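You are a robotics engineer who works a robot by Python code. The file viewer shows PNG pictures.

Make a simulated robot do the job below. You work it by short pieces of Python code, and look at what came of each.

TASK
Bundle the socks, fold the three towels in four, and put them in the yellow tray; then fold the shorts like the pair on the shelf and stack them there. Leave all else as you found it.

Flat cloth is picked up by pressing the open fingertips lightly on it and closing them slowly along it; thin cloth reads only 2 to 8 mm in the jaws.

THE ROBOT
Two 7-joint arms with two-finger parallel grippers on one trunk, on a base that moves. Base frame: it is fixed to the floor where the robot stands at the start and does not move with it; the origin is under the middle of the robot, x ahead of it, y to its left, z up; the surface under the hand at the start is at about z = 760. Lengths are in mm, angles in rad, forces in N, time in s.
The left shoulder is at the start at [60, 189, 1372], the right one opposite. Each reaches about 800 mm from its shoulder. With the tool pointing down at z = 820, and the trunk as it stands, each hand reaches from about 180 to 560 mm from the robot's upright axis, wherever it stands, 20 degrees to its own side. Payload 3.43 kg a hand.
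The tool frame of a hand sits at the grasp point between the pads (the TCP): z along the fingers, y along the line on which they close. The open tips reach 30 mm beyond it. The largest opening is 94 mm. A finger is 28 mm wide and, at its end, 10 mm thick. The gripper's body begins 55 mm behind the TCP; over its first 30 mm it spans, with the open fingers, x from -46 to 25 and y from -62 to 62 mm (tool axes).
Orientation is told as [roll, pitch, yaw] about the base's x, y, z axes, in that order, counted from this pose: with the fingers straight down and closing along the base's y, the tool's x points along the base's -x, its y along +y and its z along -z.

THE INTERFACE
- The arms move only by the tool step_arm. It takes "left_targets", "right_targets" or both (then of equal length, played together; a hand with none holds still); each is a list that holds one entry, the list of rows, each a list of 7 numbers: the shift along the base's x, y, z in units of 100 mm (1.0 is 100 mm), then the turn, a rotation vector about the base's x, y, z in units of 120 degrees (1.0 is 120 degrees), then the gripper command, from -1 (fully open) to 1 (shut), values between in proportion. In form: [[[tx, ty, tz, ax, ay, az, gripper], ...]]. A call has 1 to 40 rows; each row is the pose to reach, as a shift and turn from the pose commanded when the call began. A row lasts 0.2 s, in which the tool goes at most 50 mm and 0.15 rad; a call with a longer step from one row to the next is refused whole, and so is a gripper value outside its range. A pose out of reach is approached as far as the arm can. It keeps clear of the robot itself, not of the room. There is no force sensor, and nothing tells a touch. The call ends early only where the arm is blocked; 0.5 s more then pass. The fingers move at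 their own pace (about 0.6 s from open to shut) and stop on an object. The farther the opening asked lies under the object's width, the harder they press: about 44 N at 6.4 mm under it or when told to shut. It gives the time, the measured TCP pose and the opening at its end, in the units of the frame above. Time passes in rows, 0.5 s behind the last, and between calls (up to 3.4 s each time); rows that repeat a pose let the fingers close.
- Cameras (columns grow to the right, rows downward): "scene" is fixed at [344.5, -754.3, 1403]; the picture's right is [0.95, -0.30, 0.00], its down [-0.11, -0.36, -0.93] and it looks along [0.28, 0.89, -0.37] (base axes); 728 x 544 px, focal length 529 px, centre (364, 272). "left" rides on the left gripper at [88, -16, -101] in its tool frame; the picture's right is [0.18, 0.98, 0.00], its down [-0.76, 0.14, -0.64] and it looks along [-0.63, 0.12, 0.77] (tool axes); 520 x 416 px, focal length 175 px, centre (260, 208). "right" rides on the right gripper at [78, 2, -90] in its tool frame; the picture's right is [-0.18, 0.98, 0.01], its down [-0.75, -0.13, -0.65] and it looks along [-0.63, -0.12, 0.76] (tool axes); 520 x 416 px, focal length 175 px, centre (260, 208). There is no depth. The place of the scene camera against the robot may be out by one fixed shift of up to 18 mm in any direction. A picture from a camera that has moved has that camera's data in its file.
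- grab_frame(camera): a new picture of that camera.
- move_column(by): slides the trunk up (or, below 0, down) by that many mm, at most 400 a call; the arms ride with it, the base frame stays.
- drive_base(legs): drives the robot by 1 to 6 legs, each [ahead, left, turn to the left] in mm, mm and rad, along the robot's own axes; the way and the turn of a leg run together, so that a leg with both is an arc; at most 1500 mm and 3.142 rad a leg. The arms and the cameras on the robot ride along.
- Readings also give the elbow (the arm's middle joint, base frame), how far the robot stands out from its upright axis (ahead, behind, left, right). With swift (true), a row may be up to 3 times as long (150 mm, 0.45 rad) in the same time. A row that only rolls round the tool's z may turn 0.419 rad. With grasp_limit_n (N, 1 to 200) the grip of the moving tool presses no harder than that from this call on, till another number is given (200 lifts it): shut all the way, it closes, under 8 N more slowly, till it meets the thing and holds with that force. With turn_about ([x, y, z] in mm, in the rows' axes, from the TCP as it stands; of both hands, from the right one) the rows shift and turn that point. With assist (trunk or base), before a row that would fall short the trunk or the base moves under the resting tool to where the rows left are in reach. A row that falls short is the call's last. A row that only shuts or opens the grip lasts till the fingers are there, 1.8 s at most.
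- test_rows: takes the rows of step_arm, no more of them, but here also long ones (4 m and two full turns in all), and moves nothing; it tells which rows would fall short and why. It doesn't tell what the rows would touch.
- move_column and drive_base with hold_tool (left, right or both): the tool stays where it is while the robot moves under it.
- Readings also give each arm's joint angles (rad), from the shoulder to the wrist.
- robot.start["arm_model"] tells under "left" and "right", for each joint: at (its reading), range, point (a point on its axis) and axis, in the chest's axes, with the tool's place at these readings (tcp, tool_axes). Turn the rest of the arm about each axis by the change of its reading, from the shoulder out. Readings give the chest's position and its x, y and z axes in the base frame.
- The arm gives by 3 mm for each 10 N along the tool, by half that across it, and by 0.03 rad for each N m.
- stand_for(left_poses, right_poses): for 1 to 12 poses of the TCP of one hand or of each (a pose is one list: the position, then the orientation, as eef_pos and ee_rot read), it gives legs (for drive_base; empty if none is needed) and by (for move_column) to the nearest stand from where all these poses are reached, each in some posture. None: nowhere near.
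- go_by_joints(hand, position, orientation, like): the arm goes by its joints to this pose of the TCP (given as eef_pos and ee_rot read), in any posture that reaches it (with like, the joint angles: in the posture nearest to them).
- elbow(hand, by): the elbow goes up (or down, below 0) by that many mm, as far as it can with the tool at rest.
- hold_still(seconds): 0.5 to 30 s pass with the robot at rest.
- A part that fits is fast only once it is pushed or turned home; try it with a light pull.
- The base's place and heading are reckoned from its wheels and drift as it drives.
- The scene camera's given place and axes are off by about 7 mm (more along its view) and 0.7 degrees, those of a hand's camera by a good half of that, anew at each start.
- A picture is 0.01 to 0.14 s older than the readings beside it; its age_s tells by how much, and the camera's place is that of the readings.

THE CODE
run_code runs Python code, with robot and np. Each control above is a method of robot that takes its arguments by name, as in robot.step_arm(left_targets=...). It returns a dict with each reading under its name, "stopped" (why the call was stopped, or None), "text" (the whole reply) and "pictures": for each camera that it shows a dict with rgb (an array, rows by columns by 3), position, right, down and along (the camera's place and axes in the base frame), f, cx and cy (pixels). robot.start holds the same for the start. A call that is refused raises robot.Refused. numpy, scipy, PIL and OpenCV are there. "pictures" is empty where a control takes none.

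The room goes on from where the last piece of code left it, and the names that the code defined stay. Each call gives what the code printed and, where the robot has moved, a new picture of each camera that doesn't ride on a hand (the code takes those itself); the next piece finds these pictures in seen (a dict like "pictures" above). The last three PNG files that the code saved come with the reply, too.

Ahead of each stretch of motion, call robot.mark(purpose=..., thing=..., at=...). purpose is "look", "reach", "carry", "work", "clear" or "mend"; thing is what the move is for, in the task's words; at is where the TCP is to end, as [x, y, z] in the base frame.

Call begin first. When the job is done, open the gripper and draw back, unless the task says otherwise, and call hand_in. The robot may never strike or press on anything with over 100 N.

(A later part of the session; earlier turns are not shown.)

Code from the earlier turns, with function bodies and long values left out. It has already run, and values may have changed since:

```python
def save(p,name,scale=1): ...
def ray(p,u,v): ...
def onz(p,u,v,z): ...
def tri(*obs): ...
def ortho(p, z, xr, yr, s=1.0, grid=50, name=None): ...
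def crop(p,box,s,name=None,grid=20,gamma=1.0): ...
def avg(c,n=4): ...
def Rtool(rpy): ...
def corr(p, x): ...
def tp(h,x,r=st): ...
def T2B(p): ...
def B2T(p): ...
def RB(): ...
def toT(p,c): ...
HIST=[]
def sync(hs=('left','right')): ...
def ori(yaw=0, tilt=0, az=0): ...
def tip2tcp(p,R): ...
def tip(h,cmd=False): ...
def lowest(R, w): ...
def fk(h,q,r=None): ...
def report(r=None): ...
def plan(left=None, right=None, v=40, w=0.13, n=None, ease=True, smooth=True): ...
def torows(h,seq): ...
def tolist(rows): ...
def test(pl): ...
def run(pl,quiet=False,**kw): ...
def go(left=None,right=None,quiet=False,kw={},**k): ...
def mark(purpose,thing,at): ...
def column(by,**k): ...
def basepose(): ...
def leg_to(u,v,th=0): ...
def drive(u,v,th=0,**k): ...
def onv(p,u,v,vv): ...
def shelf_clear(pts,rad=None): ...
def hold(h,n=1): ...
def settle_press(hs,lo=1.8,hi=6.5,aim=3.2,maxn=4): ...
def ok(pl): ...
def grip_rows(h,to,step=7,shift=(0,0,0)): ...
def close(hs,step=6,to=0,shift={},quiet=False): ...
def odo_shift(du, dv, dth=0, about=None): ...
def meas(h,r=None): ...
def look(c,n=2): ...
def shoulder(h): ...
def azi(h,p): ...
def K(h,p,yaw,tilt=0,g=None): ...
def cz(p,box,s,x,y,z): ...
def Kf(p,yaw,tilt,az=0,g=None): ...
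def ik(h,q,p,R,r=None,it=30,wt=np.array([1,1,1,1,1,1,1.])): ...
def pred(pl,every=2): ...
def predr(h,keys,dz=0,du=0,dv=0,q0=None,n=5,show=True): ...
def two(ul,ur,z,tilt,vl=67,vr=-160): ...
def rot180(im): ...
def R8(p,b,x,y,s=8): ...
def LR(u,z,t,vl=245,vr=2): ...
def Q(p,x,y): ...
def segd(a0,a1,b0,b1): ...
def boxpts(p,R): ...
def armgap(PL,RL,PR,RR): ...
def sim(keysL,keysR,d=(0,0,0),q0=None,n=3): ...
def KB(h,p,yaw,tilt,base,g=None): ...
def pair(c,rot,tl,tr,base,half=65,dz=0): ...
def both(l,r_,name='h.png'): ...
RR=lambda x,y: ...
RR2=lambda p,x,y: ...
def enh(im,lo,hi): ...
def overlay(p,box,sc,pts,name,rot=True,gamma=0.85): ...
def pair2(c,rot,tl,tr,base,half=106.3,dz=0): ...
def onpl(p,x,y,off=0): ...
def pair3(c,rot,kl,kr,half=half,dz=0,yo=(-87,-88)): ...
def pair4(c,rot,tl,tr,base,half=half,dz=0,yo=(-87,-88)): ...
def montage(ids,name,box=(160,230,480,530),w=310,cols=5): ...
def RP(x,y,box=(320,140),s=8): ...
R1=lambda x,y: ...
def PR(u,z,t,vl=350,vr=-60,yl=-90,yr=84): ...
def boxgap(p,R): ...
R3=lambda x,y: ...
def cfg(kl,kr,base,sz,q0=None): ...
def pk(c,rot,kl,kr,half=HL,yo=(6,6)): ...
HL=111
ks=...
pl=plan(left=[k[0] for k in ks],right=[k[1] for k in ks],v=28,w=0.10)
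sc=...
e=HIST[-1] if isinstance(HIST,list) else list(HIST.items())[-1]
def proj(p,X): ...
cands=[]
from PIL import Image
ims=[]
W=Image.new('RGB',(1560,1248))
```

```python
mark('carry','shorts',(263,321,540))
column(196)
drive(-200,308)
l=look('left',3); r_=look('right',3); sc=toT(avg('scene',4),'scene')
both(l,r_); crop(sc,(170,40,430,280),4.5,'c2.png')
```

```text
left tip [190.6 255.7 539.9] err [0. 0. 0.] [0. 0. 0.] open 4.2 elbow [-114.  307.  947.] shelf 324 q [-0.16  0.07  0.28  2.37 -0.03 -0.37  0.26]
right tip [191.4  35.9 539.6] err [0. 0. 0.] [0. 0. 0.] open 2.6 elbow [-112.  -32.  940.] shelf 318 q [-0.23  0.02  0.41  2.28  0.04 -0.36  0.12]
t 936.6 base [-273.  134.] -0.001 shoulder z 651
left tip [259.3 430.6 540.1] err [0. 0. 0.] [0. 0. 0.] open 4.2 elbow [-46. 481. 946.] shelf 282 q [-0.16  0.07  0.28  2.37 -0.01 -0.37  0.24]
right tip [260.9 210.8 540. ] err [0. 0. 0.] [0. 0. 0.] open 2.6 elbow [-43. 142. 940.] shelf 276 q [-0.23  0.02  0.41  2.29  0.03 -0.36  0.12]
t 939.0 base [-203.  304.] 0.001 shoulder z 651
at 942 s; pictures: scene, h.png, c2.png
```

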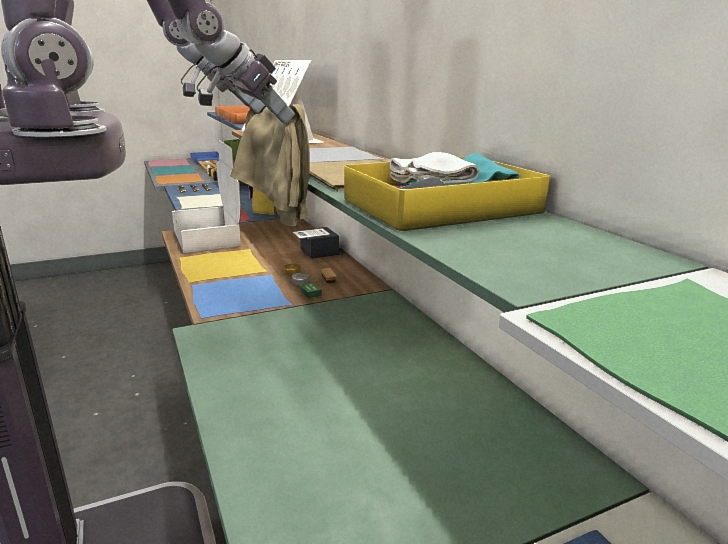

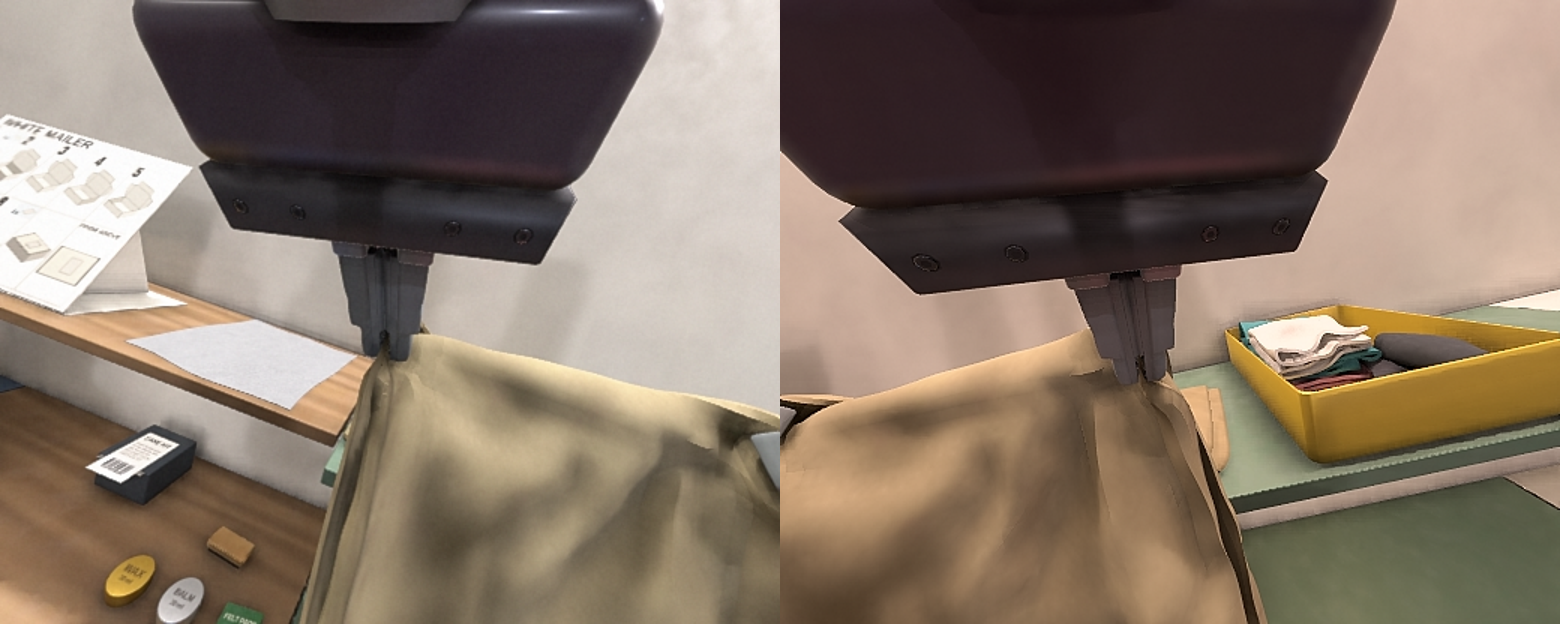

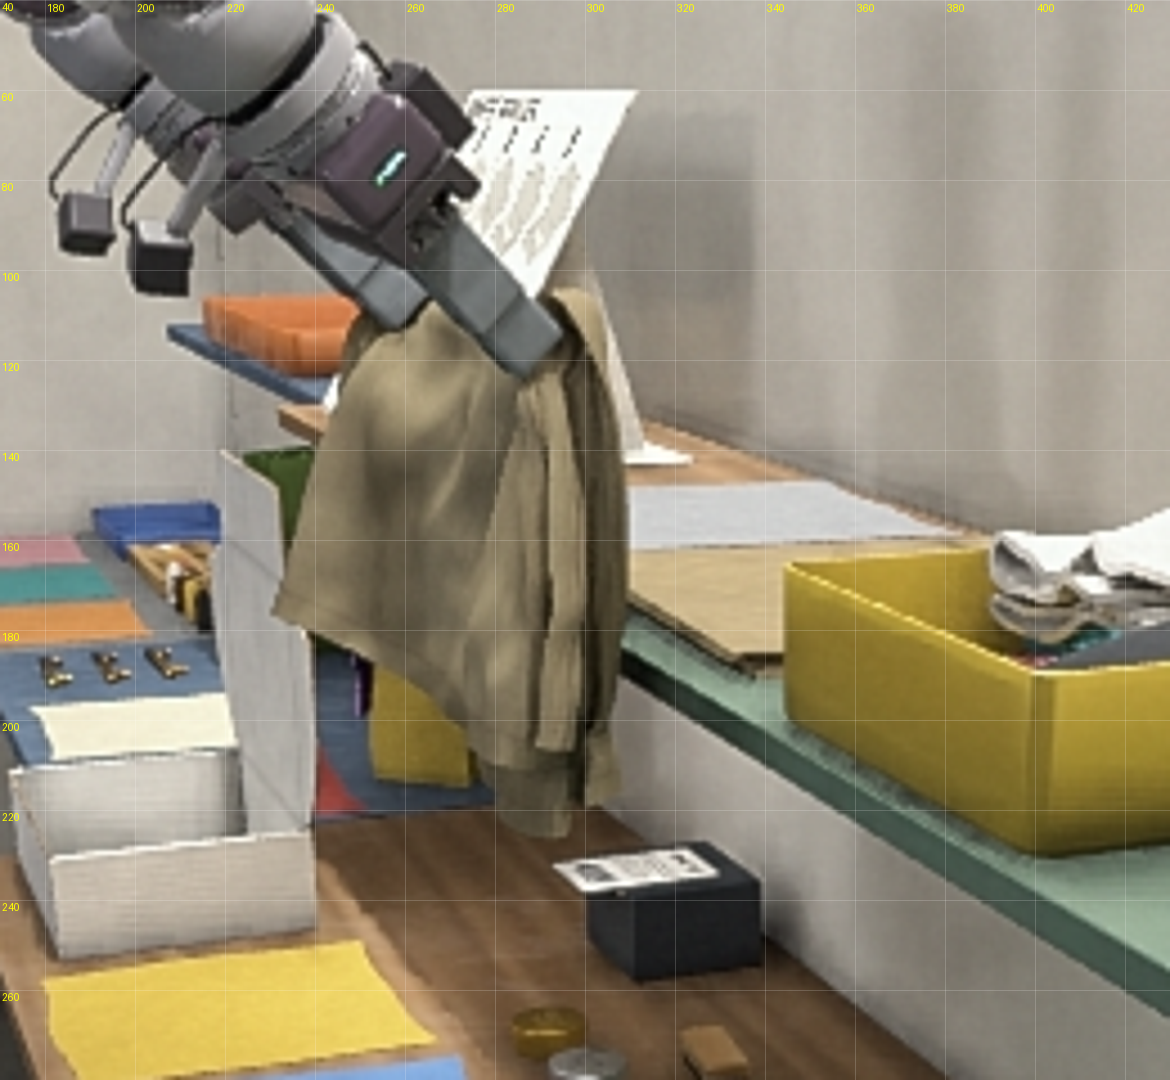

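```python
sc2=sc; sc1=dict(sc); sc1['position']=sc['position']+np.array([69.5,175.3,195.2])
for n,a,b in (('hem inner',(221,283),(230,176)),('band bottom',(293,339.5),(295,225.5)),('O band corner',(303,334),(304,218.5)),('I hem outer',(288,333.5),(294,206.5)),('O hem outer',(282,336),(287,209)),('right tip',(285,241),(290.5,119))):
    print(n,tri((sc1,*a),(sc2,*b)))
print('right tip',tip('right'),np.round(proj(sc,tip('right')),1),'left',np.round(proj(sc,tip('left')),1))
ortho(r_,395,(280,660),(-180,260),2.5,20,'o.png')
ortho(l,392,(280,660),(400,800),2.5,20,'o2.png')
for i,p in enumerate(HIST):
    if p['cam']!='scene' and p['position'][2]>480: print(i,p['cam'],np.round(p['position']),end='; ')
```

```text
hem inner (array([166.4, 389.9, 398.7]), [0.3, 0.3])
band bottom (array([283.2, 264.1, 298.4]), [0.8, 0.8])
O band corner (array([298.2, 241.4, 319.3]), [1.0, 1.0])
I hem outer (array([246.1, 157.7, 371.9]), [2.6, 2.6])
O hem outer (array([234.4, 163.9, 366.2]), [1.0, 1.0])
right tip (array([255.2, 185.6, 543.4]), [1.6, 1.6])
right tip [260.936 210.797 540.018] [ 288.8  119.5 1081. ] left [ 260.8  111.3 1266.1]
Traceback (most recent call last):
  File "code329", line 5, in <module>
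    ortho(r_,395,(280,660),(-180,260),2.5,20,'o.png')
    ~~~~~^^^^^^^^^^^^^^^^^^^^^^^^^^^^^^^^^^^^^^^^^^^^
  File "code2", line 25, in ortho
    uv[w<=0]=-10
    ~~^^^^^^
TypeError: only integer scalar arrays can be converted to a scalar index
at 942 s; pictures: none, as the robot has not moved
```

```python
import linecache,re
src=''.join(linecache.getlines('code2')); m=re.search(r'def proj.*?(?=\ndef )',src,re.S)
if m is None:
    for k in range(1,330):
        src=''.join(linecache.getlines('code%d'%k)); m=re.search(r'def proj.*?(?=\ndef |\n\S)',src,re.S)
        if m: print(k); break
print(m.group(0)); exec(m.group(0))
ortho(r_,395,(280,660),(-180,260),2.5,20,'o.png')
ortho(l,392,(280,660),(400,800),2.5,20,'o2.png')
for i,p in enumerate(HIST):
    if p['cam']!='scene' and p['position'][2]>480: print(i,p['cam'],np.round(p['position']),end='; ')
```

```text
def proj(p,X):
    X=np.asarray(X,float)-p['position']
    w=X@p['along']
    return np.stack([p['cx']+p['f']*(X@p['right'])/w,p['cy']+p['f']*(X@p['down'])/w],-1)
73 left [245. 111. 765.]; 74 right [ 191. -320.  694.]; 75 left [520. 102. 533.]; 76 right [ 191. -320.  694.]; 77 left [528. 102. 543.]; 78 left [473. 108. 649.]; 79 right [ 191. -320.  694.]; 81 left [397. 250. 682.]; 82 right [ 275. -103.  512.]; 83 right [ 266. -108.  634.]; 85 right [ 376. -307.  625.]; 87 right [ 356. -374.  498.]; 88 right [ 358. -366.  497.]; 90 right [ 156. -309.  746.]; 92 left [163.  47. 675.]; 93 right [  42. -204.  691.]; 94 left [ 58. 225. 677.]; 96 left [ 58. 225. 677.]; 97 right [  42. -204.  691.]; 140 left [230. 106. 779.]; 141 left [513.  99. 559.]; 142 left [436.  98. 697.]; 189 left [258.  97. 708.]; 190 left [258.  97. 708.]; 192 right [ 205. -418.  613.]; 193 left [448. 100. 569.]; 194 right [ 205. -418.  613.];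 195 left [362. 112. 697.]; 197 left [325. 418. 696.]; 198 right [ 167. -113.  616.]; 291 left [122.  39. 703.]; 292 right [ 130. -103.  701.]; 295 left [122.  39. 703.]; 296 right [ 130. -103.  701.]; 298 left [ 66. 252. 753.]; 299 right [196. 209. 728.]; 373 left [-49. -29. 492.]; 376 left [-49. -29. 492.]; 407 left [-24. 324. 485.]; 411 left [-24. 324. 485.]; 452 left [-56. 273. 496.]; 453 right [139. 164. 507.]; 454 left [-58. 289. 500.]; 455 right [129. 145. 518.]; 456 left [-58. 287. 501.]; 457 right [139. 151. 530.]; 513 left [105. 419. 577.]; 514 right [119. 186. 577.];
at 942 s; pictures: o.png, o2.png
```

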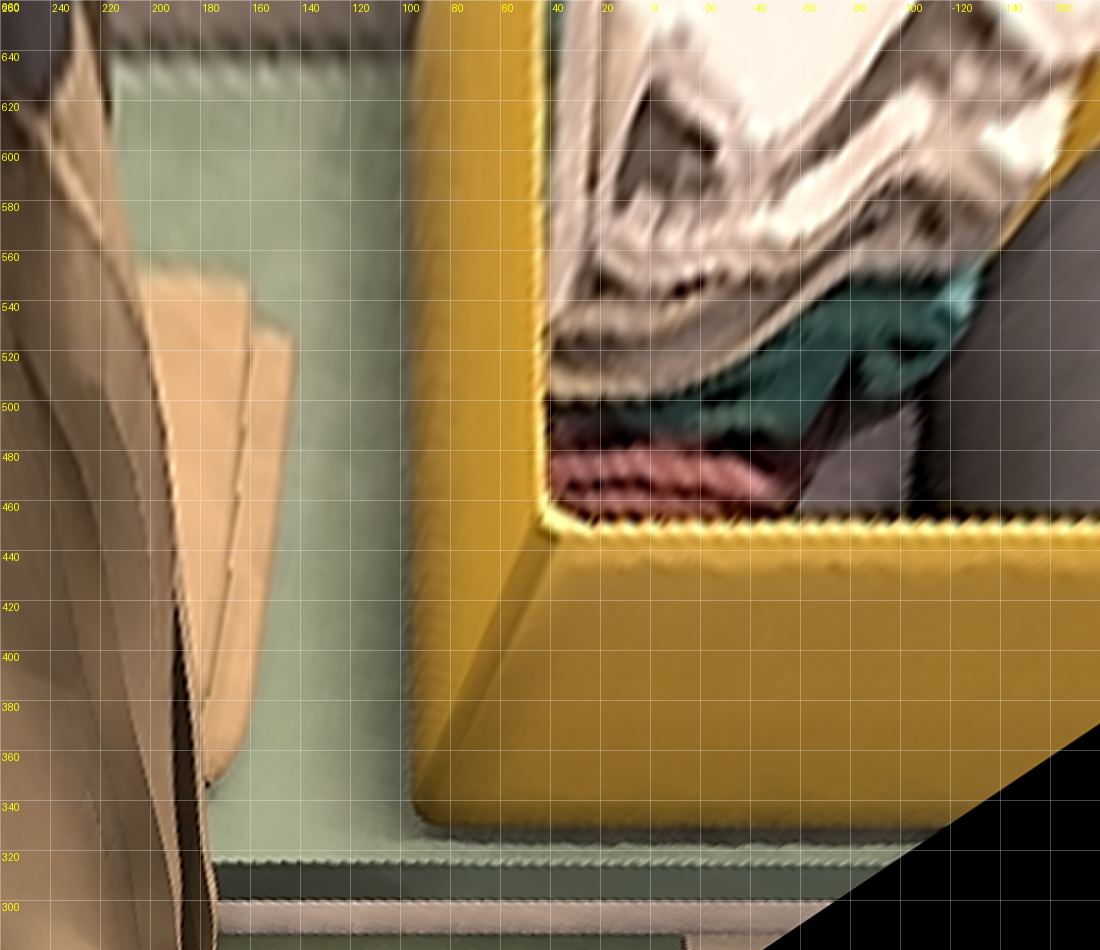

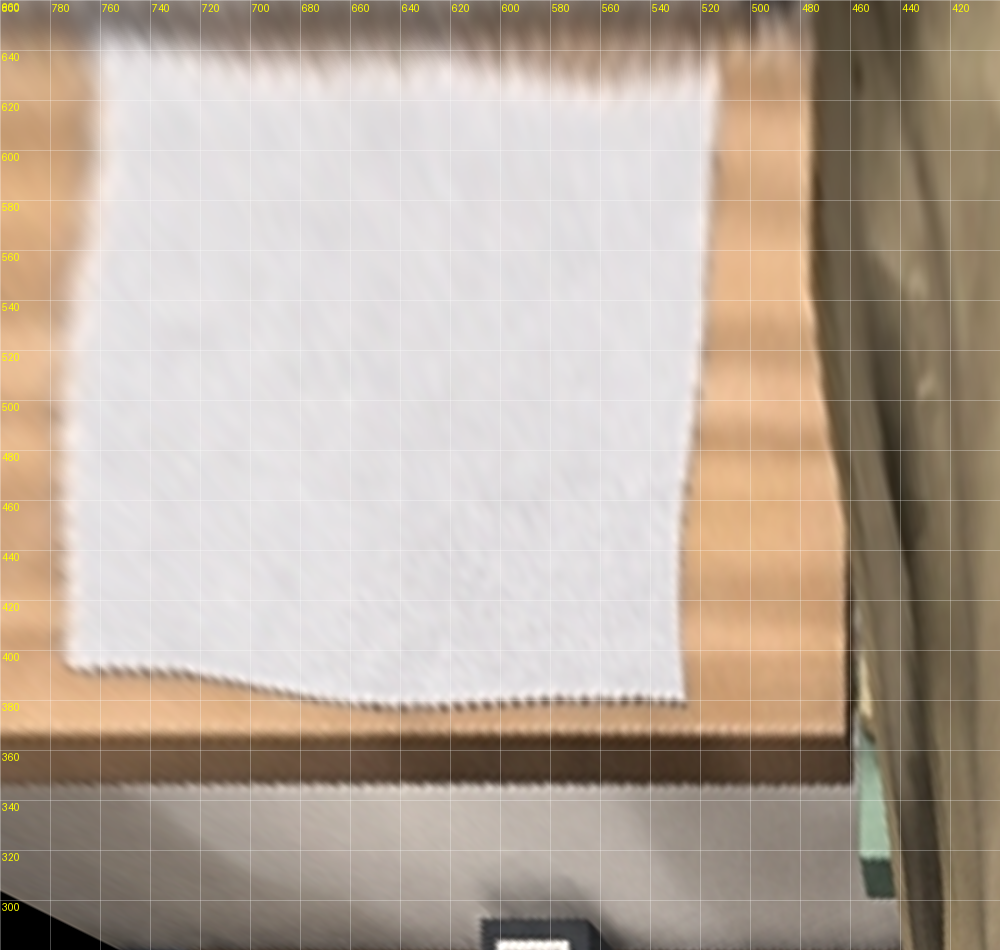

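```python
B=(-203,304); HL=110
def PK(c,tl,tr=None): return pair4(c,0,tl,tl if tr is None else tr,B,half=HL,yo=(3,3))
mark('carry','shorts',(590,313,680))
ks=[PK((260,319,610),48),PK((278,317,672),54),PK((400,314,688),68,64),PK((560,313,682),82,72)]
pl=plan(left=[k[0] for k in ks],right=[k[1] for k in ks],v=[30,28,32,30],w=0.10)
pred(pl,2)
if ok(pl):
    run(pl)
    l=look('left',3); r_=look('right',3); sc=toT(avg('scene',4),'scene')
    both(l,r_); crop(sc,(270,10,510,230),5,'c2.png')
```

```text
left shelf [290, 309, 332, 355, 374, 376, 366, 352, 338, 324, 314, 305, 297, 289, 281, 277] res 0 j6 [-0.33, -0.19, -0.09, -0.2, -0.35, -0.44, -0.5, -0.52] q end [-0.11  0.71  0.08  1.45  0.01 -0.52  0.14]
right shelf [284, 304, 327, 350, 369, 372, 364, 352, 340, 330, 323, 318, 313, 308, 303, 300] res 0 j6 [-0.32, -0.19, -0.09, -0.16, -0.24, -0.27, -0.27, -0.24] q end [-0.11  0.65  0.12  1.34 -0.03 -0.23  0.1 ]
16 rows: every row is in reach
left tip [559.8 421.1 681.5] err [-0.2 -1.9 -0.5] [ 0.003 -0.001  0.   ] open 4.2 elbow [ 94. 469. 863.] shelf 278 q [-0.11  0.67  0.12  1.45  0.02 -0.54  0.13]
right tip [559.4 201.2 681.4] err [-0.6 -1.9 -0.6] [0.004 0.    0.004] open 2.6 elbow [ 89. 143. 869.] shelf 300 q [-0.11  0.64  0.13  1.36 -0.05 -0.24  0.12]
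t 945.9 base [-203.  304.] 0.001 shoulder z 652
at 948 s; pictures: scene, h.png, c2.png
```

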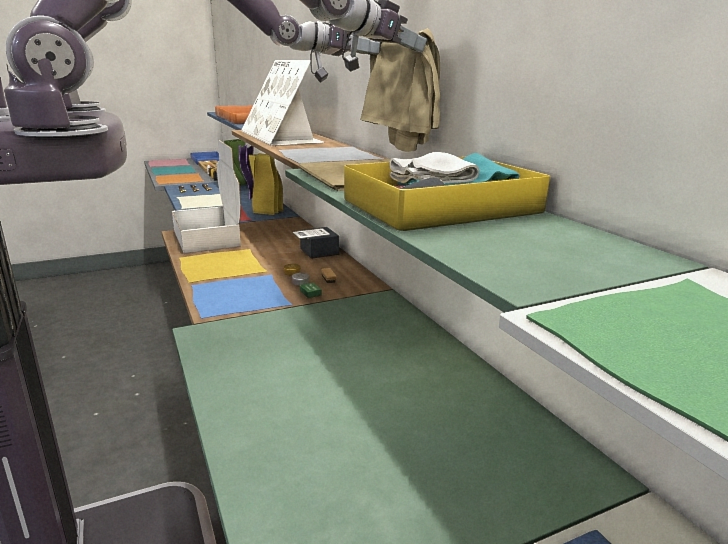

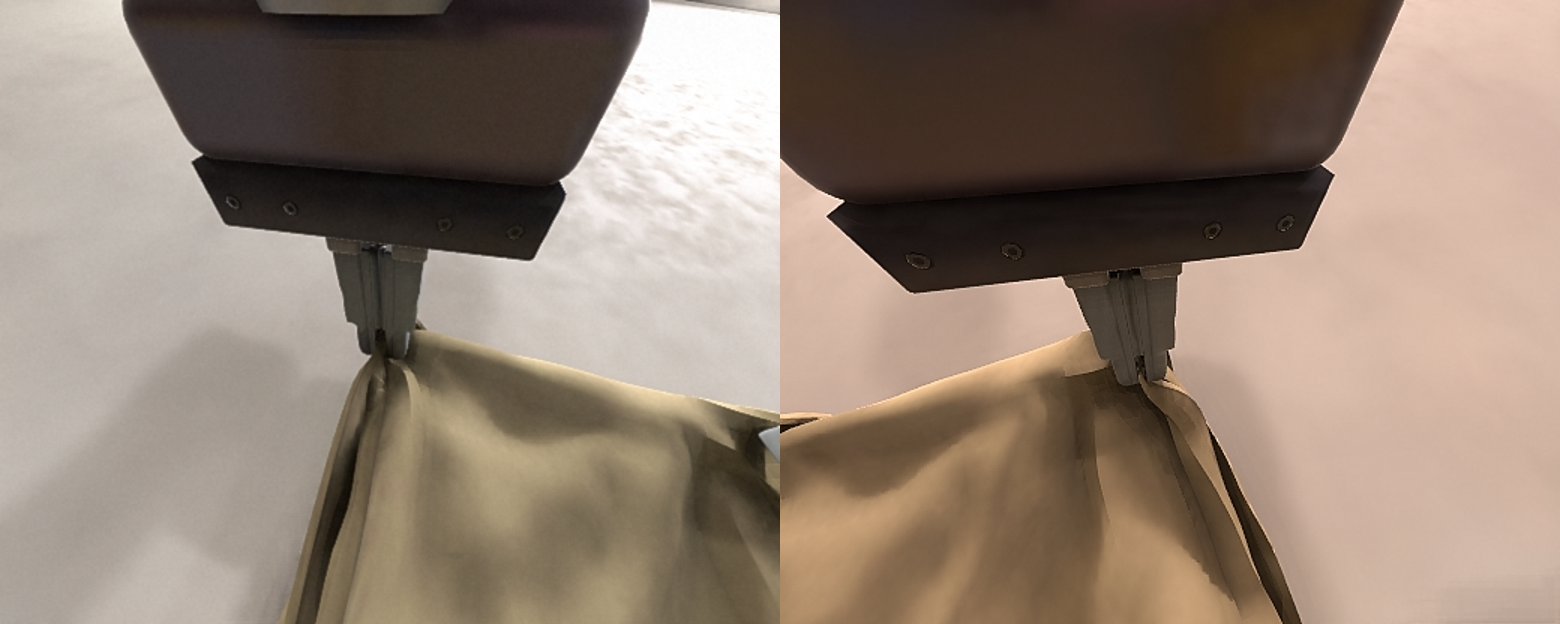

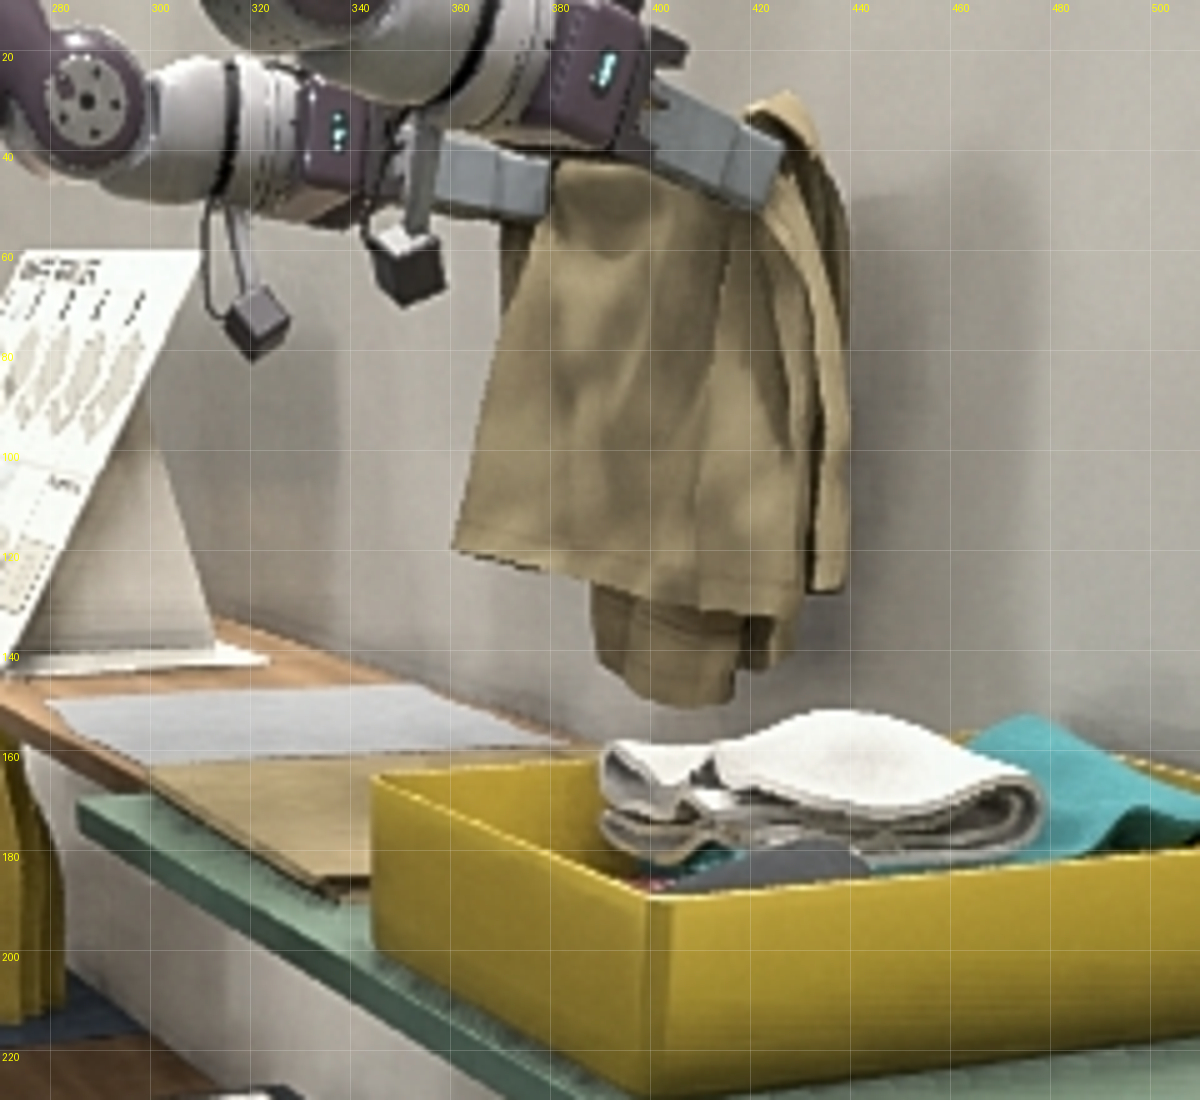

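```python
def onv(p,x,y,v):
    o,d=ray(p,x,y); return (o+d*(v-o[1])/d[1]).round()
print('tips px',proj(sc,tip('right')).round(1),proj(sc,tip('left')).round(1))
for n,x,y,vs in (('hem inner',360.5,120,(400,430)),('hem O outer',429,133,(170,190)),('hem I outer',437,128,(160,180)),('band bottom',408,151,(260,300,340)),('band left',389,140,(400,440)),('band right',428,140,(230,270)),('far bulge',440,80,(200,240)),('right tip',425,45.5,(190,))):
    print(n,[onv(sc,x,y,v).tolist() for v in vs])
ks=[PK((612,313,668),84,74),PK((612,313,640),85,76),PK((560,313,585),86,78),PK((515,313,545),84,76),PK((440,313,478),72,64),PK((366,313,424),58,50)]
q=sim([k[0] for k in ks],[k[1] for k in ks])
print([[round(boxgap(k[j][0]-30*k[j][1][:,2],k[j][1])) for k in ks] for j in (0,1)])
```

```text
tips px [421.1  48. ] [376.6  50.2]
hem inner [[508.0, 400.0, 516.0], [521.0, 430.0, 513.0]]
hem O outer [[572.0, 170.0, 506.0], [584.0, 190.0, 504.0]]
hem I outer [[586.0, 160.0, 518.0], [598.0, 180.0, 515.0]]
band bottom [[571.0, 260.0, 454.0], [594.0, 300.0, 448.0], [616.0, 340.0, 441.0]]
band left [[591.0, 400.0, 463.0], [612.0, 440.0, 457.0]]
band right [[607.0, 230.0, 482.0], [632.0, 270.0, 476.0]]
far bulge [[611.0, 200.0, 617.0], [637.0, 240.0, 616.0]]
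right tip [[562.0, 190.0, 686.0]]
[612. 423. 668.] [612. 203. 668.] res 0 gap 147 110 shelf 257 qL [-0.1  1.2  0.  -0.5  0.1] qR [-0.1  1.1 -0.  -0.2  0.1]
[612. 423. 640.] [612. 203. 640.] res 0 gap 147 110 shelf 226 qL [-0.1  1.2  0.  -0.5  0.1] qR [-0.1  1.1 -0.  -0.3  0.1]
[560. 423. 585.] [560. 203. 585.] res 0 gap 148 111 shelf 169 qL [-0.1  1.4  0.  -0.8  0.1] qR [-0.1  1.4 -0.  -0.6  0.1]
[515. 423. 545.] [515. 203. 545.] res 0 gap 150 112 shelf 134 qL [-0.1  1.6  0.  -1.   0.2] qR [-0.1  1.5 -0.  -0.8  0.1]
[440. 423. 478.] [440. 203. 478.] res 0 gap 153 113 shelf 105 qL [-0.1  1.8  0.  -1.   0.2] qR [-0.1  1.7 -0.  -0.8  0.1]
[366. 423. 424.] [366. 203. 424.] res 0 gap 155 115 shelf 106 qL [-0.1  1.9  0.  -0.9  0.2] qR [-0.2  1.9 -0.  -0.7  0.1]
[[185, 154, 97, 62, 31, 61], [207, 174, 114, 79, 49, 70]]
at 948 s; pictures: none, as the robot has not moved
```

```python
mark('carry','shorts',(364,313,422))
ks=[PK((606,314,668),87,75),PK((610,314,638),90,77),PK((588,314,604),93,79),PK((566,314,578),94,80)]
pl=plan(left=[k[0] for k in ks],right=[k[1] for k in ks],v=[22,18,18,18],w=0.08)
pred(pl,2); print([round(boxgap(p,R)) for p,R,g in pl['left']])
if ok(pl):
    run(pl)
    l=look('left',3); r_=look('right',3); sc=toT(avg('scene',4),'scene')
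    both(l,r_); crop(sc,(290,40,490,210),6,'c2.png')
```

```text
left shelf [274, 265, 250, 230, 207, 189, 171, 156, 144, 139] res 0 j6 [-0.52, -0.55, -0.69, -0.87, -0.99] q end [-0.11  0.96  0.24  1.32  0.   -1.02  0.15]
right shelf [298, 291, 279, 261, 239, 222, 206, 191, 179, 174] res 0 j6 [-0.22, -0.21, -0.34, -0.51, -0.65] q end [-0.12  0.83  0.26  1.32 -0.   -0.68  0.07]
[200, 192, 179, 161, 139, 121, 104, 89, 77, 72]
10 rows: every row is in reach
left tip [564.8 422.7 578.3] err [-1.2 -1.4  0.3] [ 0.003 -0.001  0.002] open 4.2 elbow [146. 464. 769.] shelf 140 q [-0.11  0.94  0.26  1.32  0.01 -1.03  0.14]
right tip [564.8 202.4 578.1] err [-1.2 -1.6  0.1] [ 0.002  0.    -0.001] open 2.6 elbow [131. 149. 802.] shelf 175 q [-0.12  0.81  0.28  1.33 -0.   -0.68  0.08]
t 950.4 base [-203.  304.] 0.001 shoulder z 651
at 951 s; pictures: scene, h.png, c2.png
```

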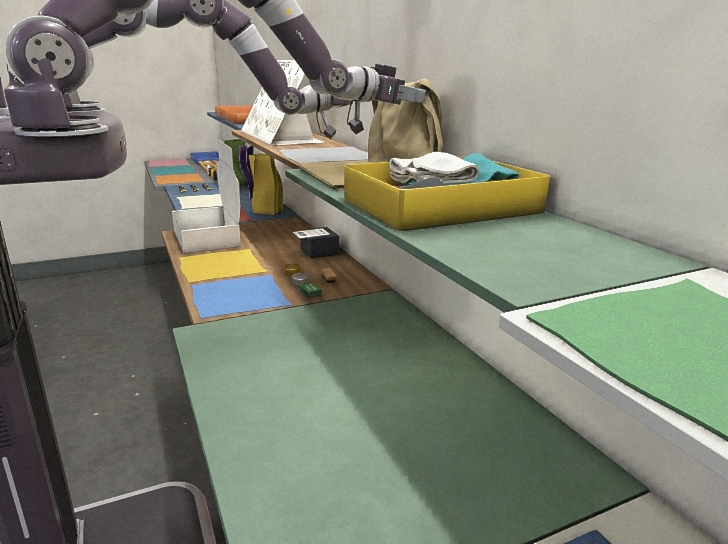

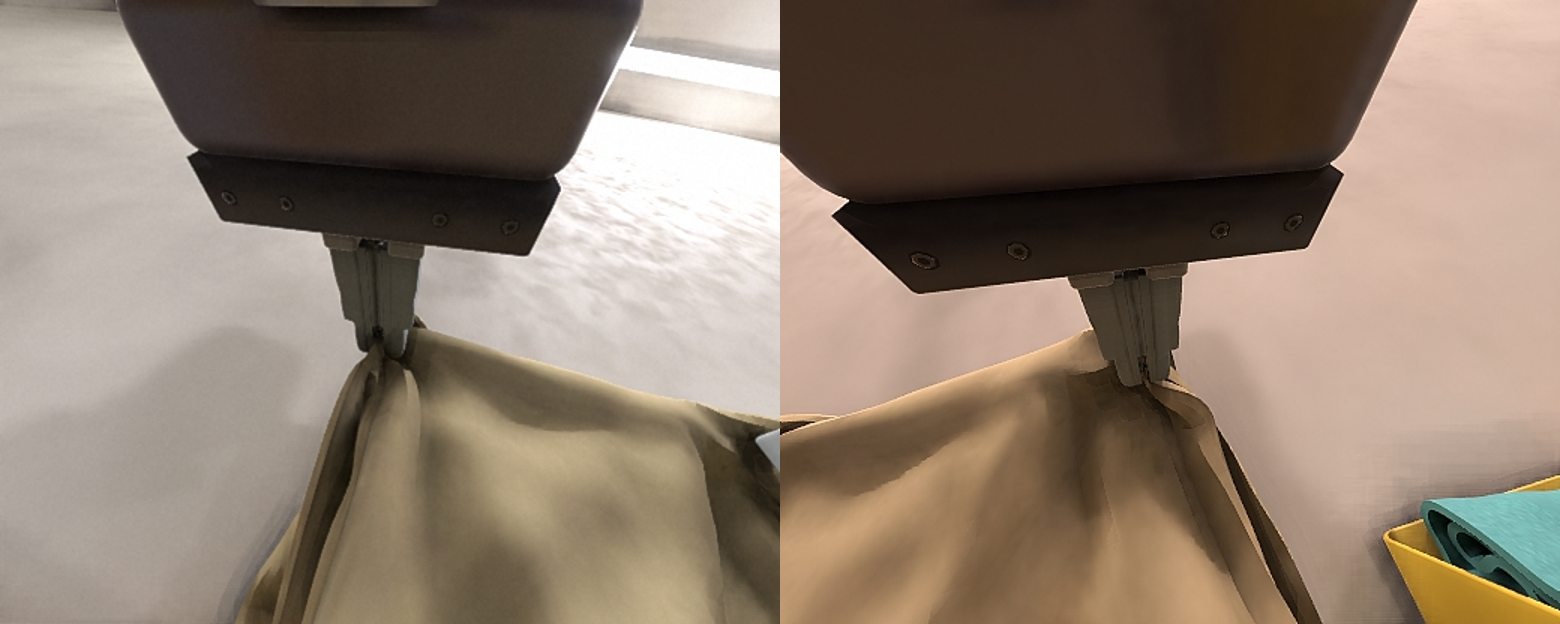

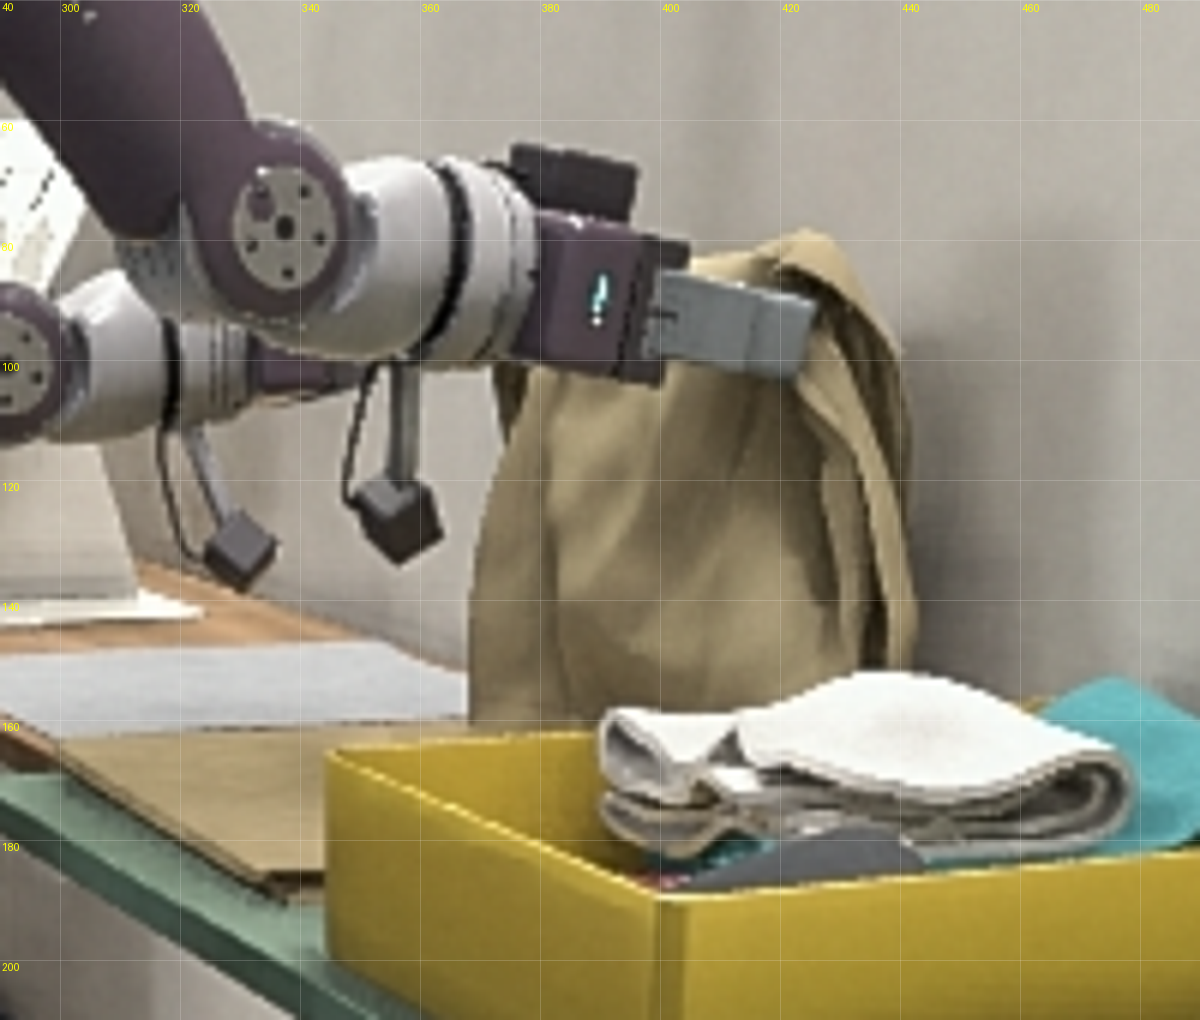

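```python
ks=[PK((520,314,565),91,78),PK((470,314,540),85,74),PK((415,314,495),75,66),PK((380,314,450),63,56)]
pl=plan(left=[k[0] for k in ks],right=[k[1] for k in ks],v=20,w=0.08)
pred(pl,2); print([round(boxgap(p,R)) for p,R,g in pl['left']],[round(boxgap(p,R)) for p,R,g in pl['right']])
if ok(pl):
    run(pl)
    l=look('left',3); r_=look('right',3); sc=toT(avg('scene',4),'scene')
    both(l,r_); crop(sc,(250,90,450,230),6,'c2.png')
```

```text
left shelf [138, 137, 135, 133, 131, 128, 126, 125, 123, 122, 122, 122, 121, 120] res 0 j6 [-1.03, -1.1, -1.13, -1.15, -1.13, -1.08, -0.99] q end [-0.14  0.6   0.48  1.92  0.   -0.97  0.18]
right shelf [173, 171, 168, 164, 160, 155, 150, 146, 142, 137, 135, 131, 128, 126] res 0 j6 [-0.69, -0.76, -0.82, -0.85, -0.85, -0.82, -0.76] q end [-0.16  0.53  0.51  1.86 -0.   -0.74  0.12]
[71, 70, 67, 65, 61, 56, 51, 46, 46, 52, 64, 77, 73, 71] [102, 100, 96, 92, 87, 81, 75, 71, 70, 72, 79, 87, 87, 83]
14 rows: every row is in reach
left tip [379.4 422.3 449.7] err [-0.7 -1.7 -0.5] [ 0.002 -0.007 -0.002] open 4.2 elbow [100. 460. 826.] shelf 122 q [-0.14  0.59  0.51  1.92  0.01 -0.98  0.18]
right tip [378.5 202.2 450. ] err [-1.5 -1.9 -0.1] [ 0.004 -0.003 -0.001] open 2.6 elbow [ 90. 154. 838.] shelf 128 q [-0.16  0.52  0.54  1.86 -0.   -0.75  0.12]
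t 954.3 base [-203.  304.] 0.001 shoulder z 652
at 954 s; pictures: scene, h.png, c2.png
```

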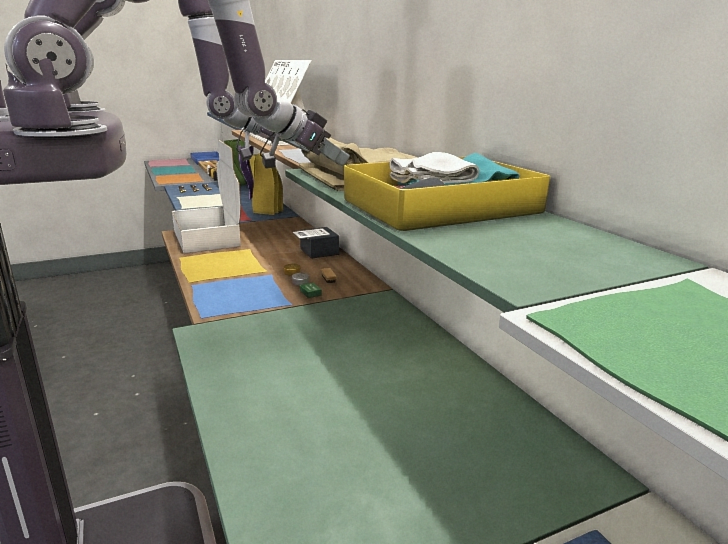

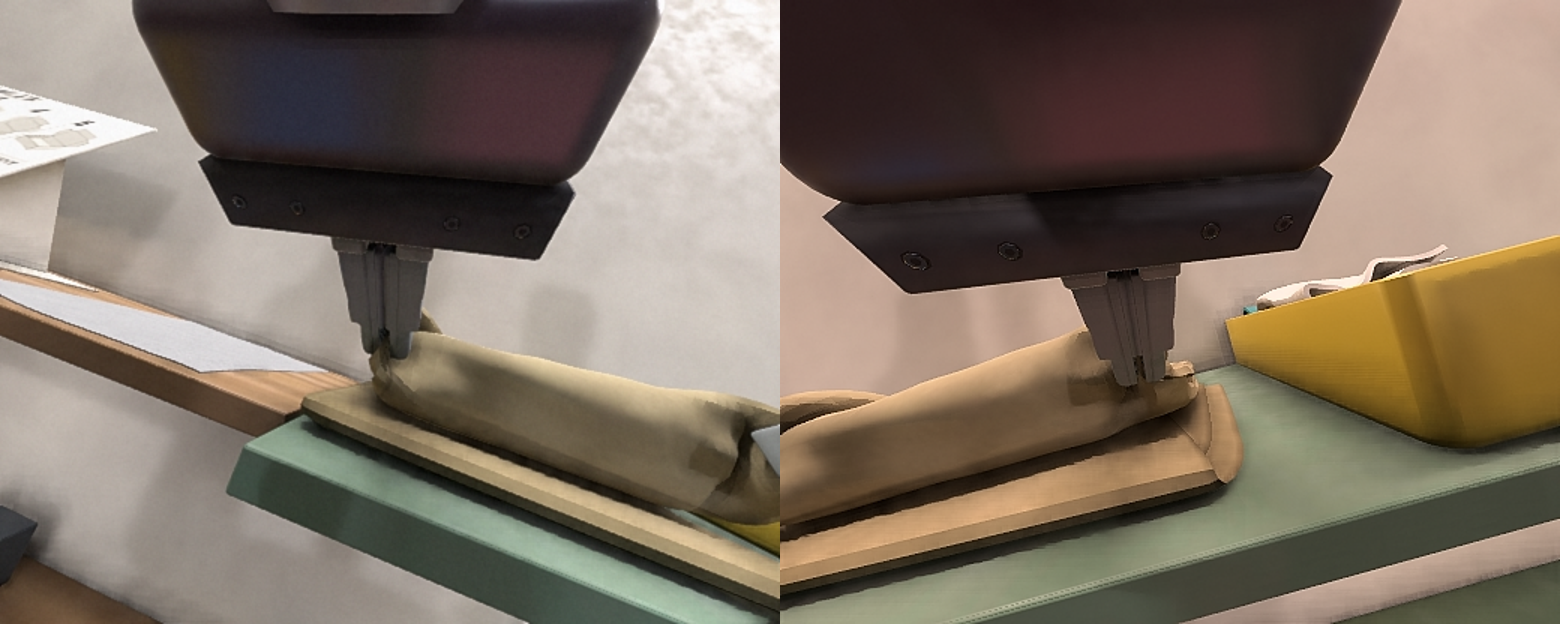

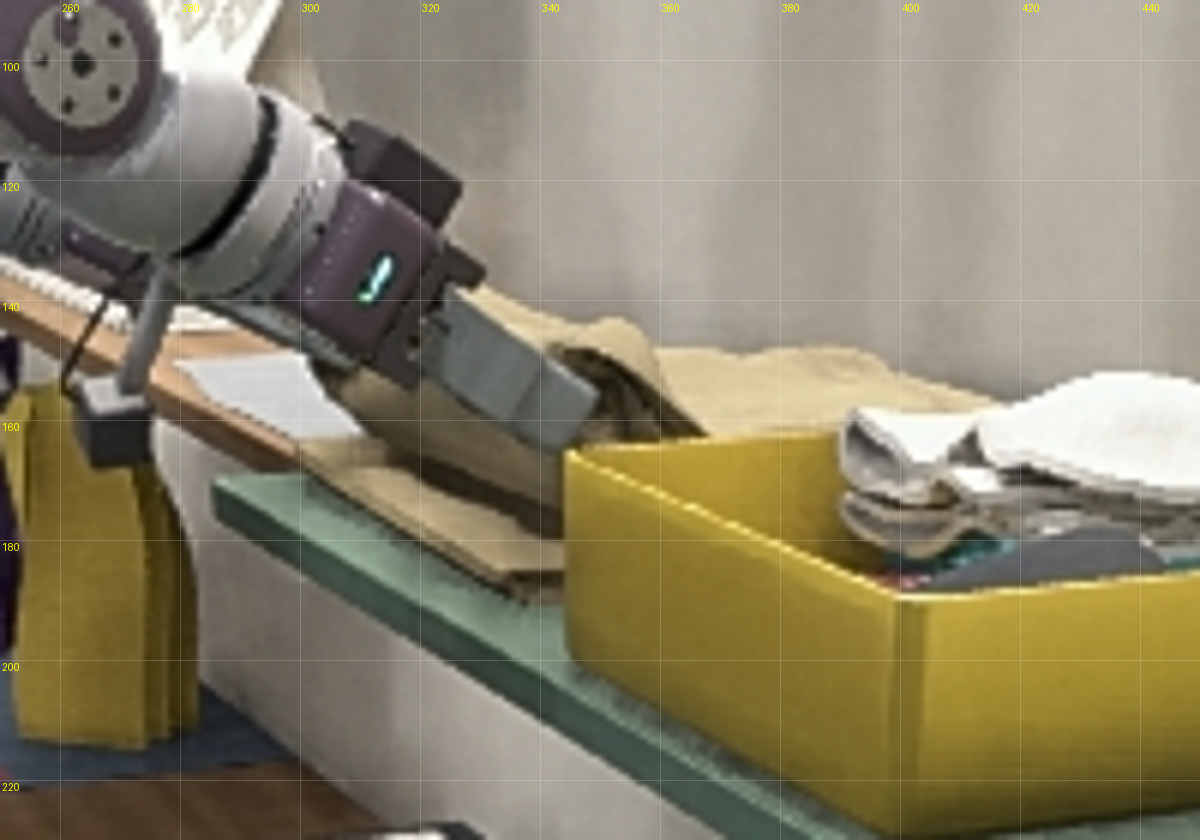

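```python
ks=[PK((366,315,436),58,52),PK((358,315,421),54,48)]
pl=plan(left=[k[0] for k in ks],right=[k[1] for k in ks],v=12,w=0.06)
print([round(boxgap(p,R)) for p,R,g in pl['left']],[round(boxgap(p,R)) for p,R,g in pl['right']])
if ok(pl):
    run(pl)
    l=look('left',3); r_=look('right',3); sc=toT(avg('scene',4),'scene')
    both(l,r_); crop(sc,(250,90,450,230),6,'c2.png')
```

```text
[71, 71, 71, 69, 68] [82, 80, 78, 74, 73]
5 rows: every row is in reach
left tip [357.6 423.5 424.2] err [-0.7 -1.6  2.8] [-0.003 -0.016  0.007] open 4.2 elbow [ 97. 458. 830.] shelf 123 q [-0.15  0.58  0.49  1.94  0.02 -0.83  0.18]
right tip [355.8 203.  421.8] err [-2.2 -2.1  0.7] [ 0.002 -0.002  0.004] open 2.6 elbow [ 91. 156. 837.] shelf 123 q [-0.16  0.53  0.52  1.87 -0.01 -0.62  0.13]
t 955.7 base [-203.  304.] 0.001 shoulder z 652
at 956 s; pictures: scene, h.png, c2.png
```

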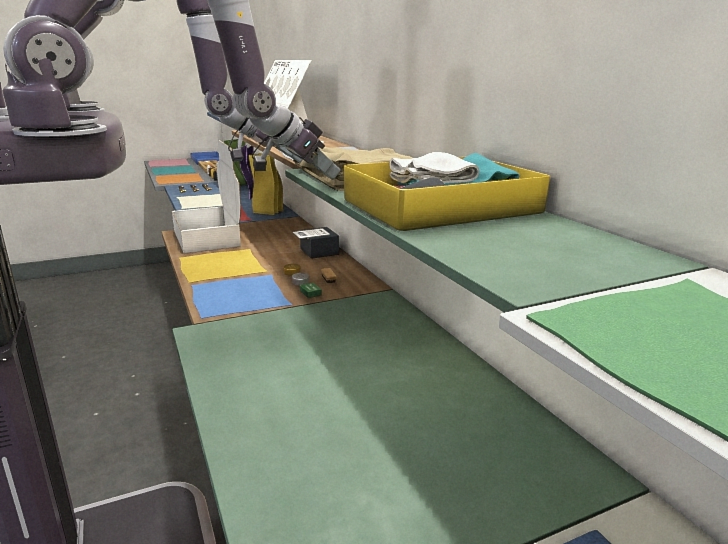

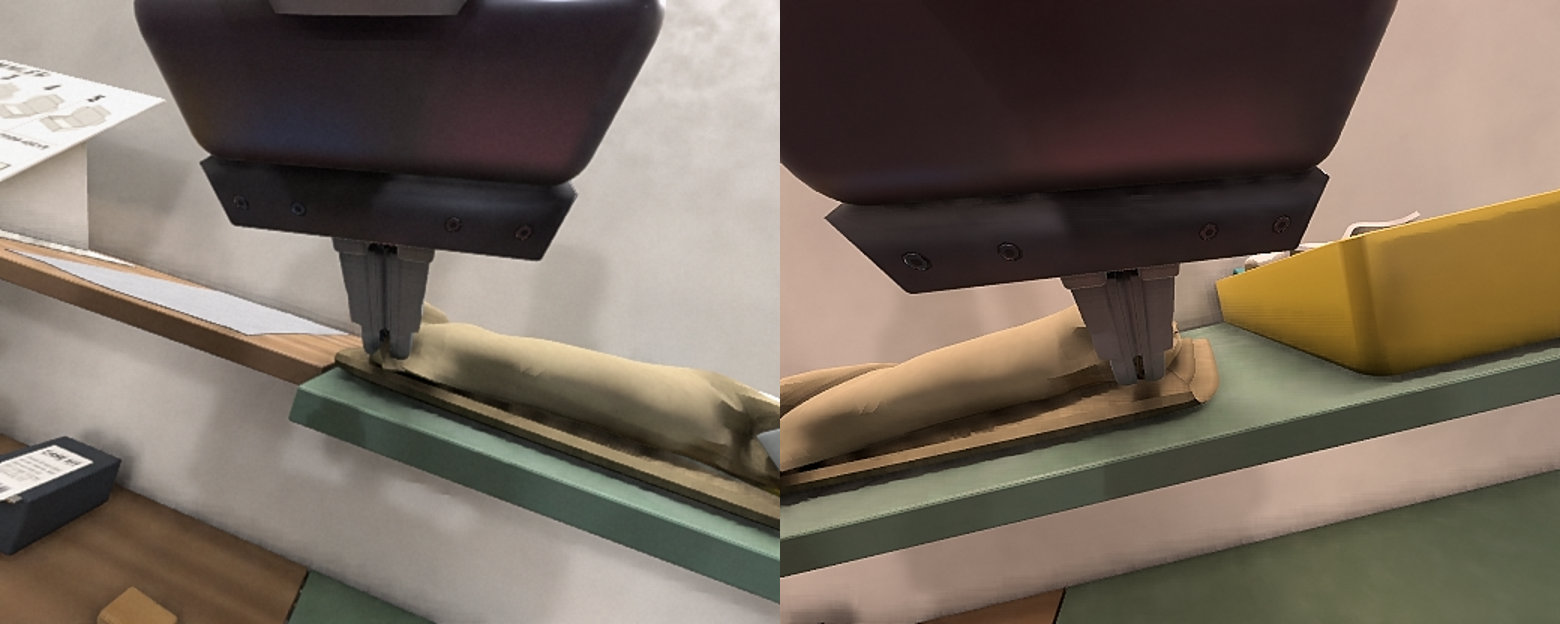

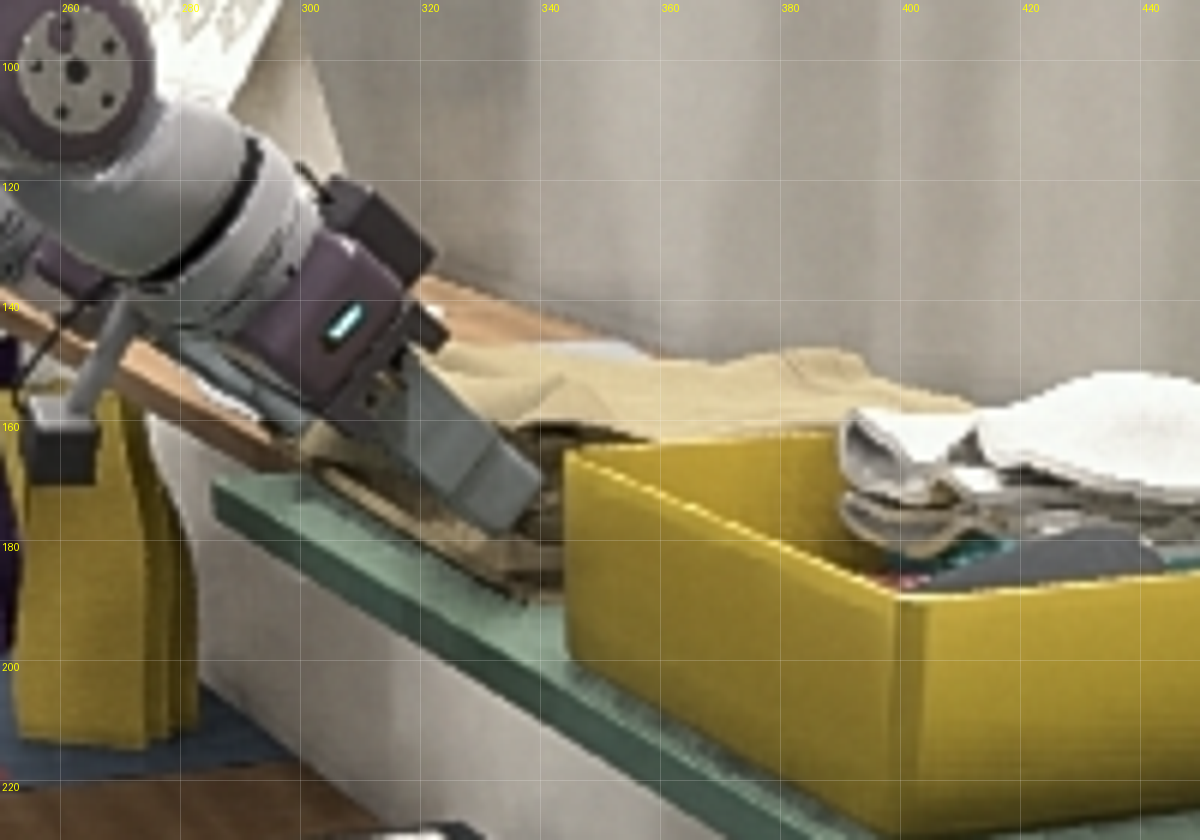

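```python
mark('clear','shorts',(290,313,590))
pl_,pr_=tip('left',True),tip('right',True)
KL=[(pl_+[-3,10,6],None,34),(pl_+[-38,13,26],None,44),K('left',(285,430,520),3,42,56),K('left',(285,425,590),3,24,60)]
KR=[(pr_+[-3,-10,4],None,34),(pr_+[-38,-13,26],None,44),K('right',(285,195,520),3,40,56),K('right',(285,200,590),3,24,60)]
pl=plan(left=KL,right=KR,v=[4,16,32,32],w=0.10)
pred(pl,2); print([round(boxgap(p,R)) for p,R,g in pl['left']],[g for p,R,g in pl['left']])
if ok(pl):
    run(pl)
    l=look('left',3); r_=look('right',3); sc=toT(avg('scene',4),'scene')
    both(l,r_); crop(sc,(250,90,450,230),6,'c2.png')
    ortho(r_,412,(300,660),(100,500),3,20,'o.png')
```

```text
left shelf [119, 120, 123, 126, 137, 154, 178, 216, 251, 276, 300, 318, 326] res 0 j6 [-0.81, -0.81, -0.83, -0.77, -0.31, 0.2, 0.48] q end [-0.16  0.2   0.05  1.99  0.    0.48  0.21]
right shelf [120, 121, 123, 126, 136, 154, 177, 214, 247, 272, 296, 313, 321] res 0 j6 [-0.61, -0.61, -0.63, -0.59, -0.25, 0.22, 0.47] q end [-0.19  0.16  0.15  1.94 -0.    0.47  0.14]
[68, 69, 71, 75, 86, 104, 128, 166, 201, 226, 251, 270, 279] [np.float64(4.47225131459794), np.float64(13.416753943793823), np.float64(24.597382230288673), np.float64(34.60769801969268), np.float64(34.60769801969268), np.float64(44.0), np.float64(44.0), np.float64(51.20627108452254), np.float64(56.0), np.float64(60.0), np.float64(60.0), np.float64(60.0), np.float64(60.0)]
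13 rows: every row is in reach
left tip [283.9 424.7 590.2] err [-1.2 -0.3  0.2] [-0.002 -0.004  0.   ] open 60.1 elbow [-43. 478. 956.] shelf 329 q [-0.17  0.16  0.12  1.97  0.    0.46  0.22]
right tip [283.5 197.7 590.8] err [-1.4 -2.4  0.8] [0.003 0.002 0.002] open 59.8 elbow [-38. 136. 955.] shelf 324 q [-0.18  0.17  0.12  1.98  0.01  0.46  0.12]
t 958.9 base [-203.  304.] 0.001 shoulder z 656
at 959 s; pictures: scene, h.png, c2.png, o.png
```

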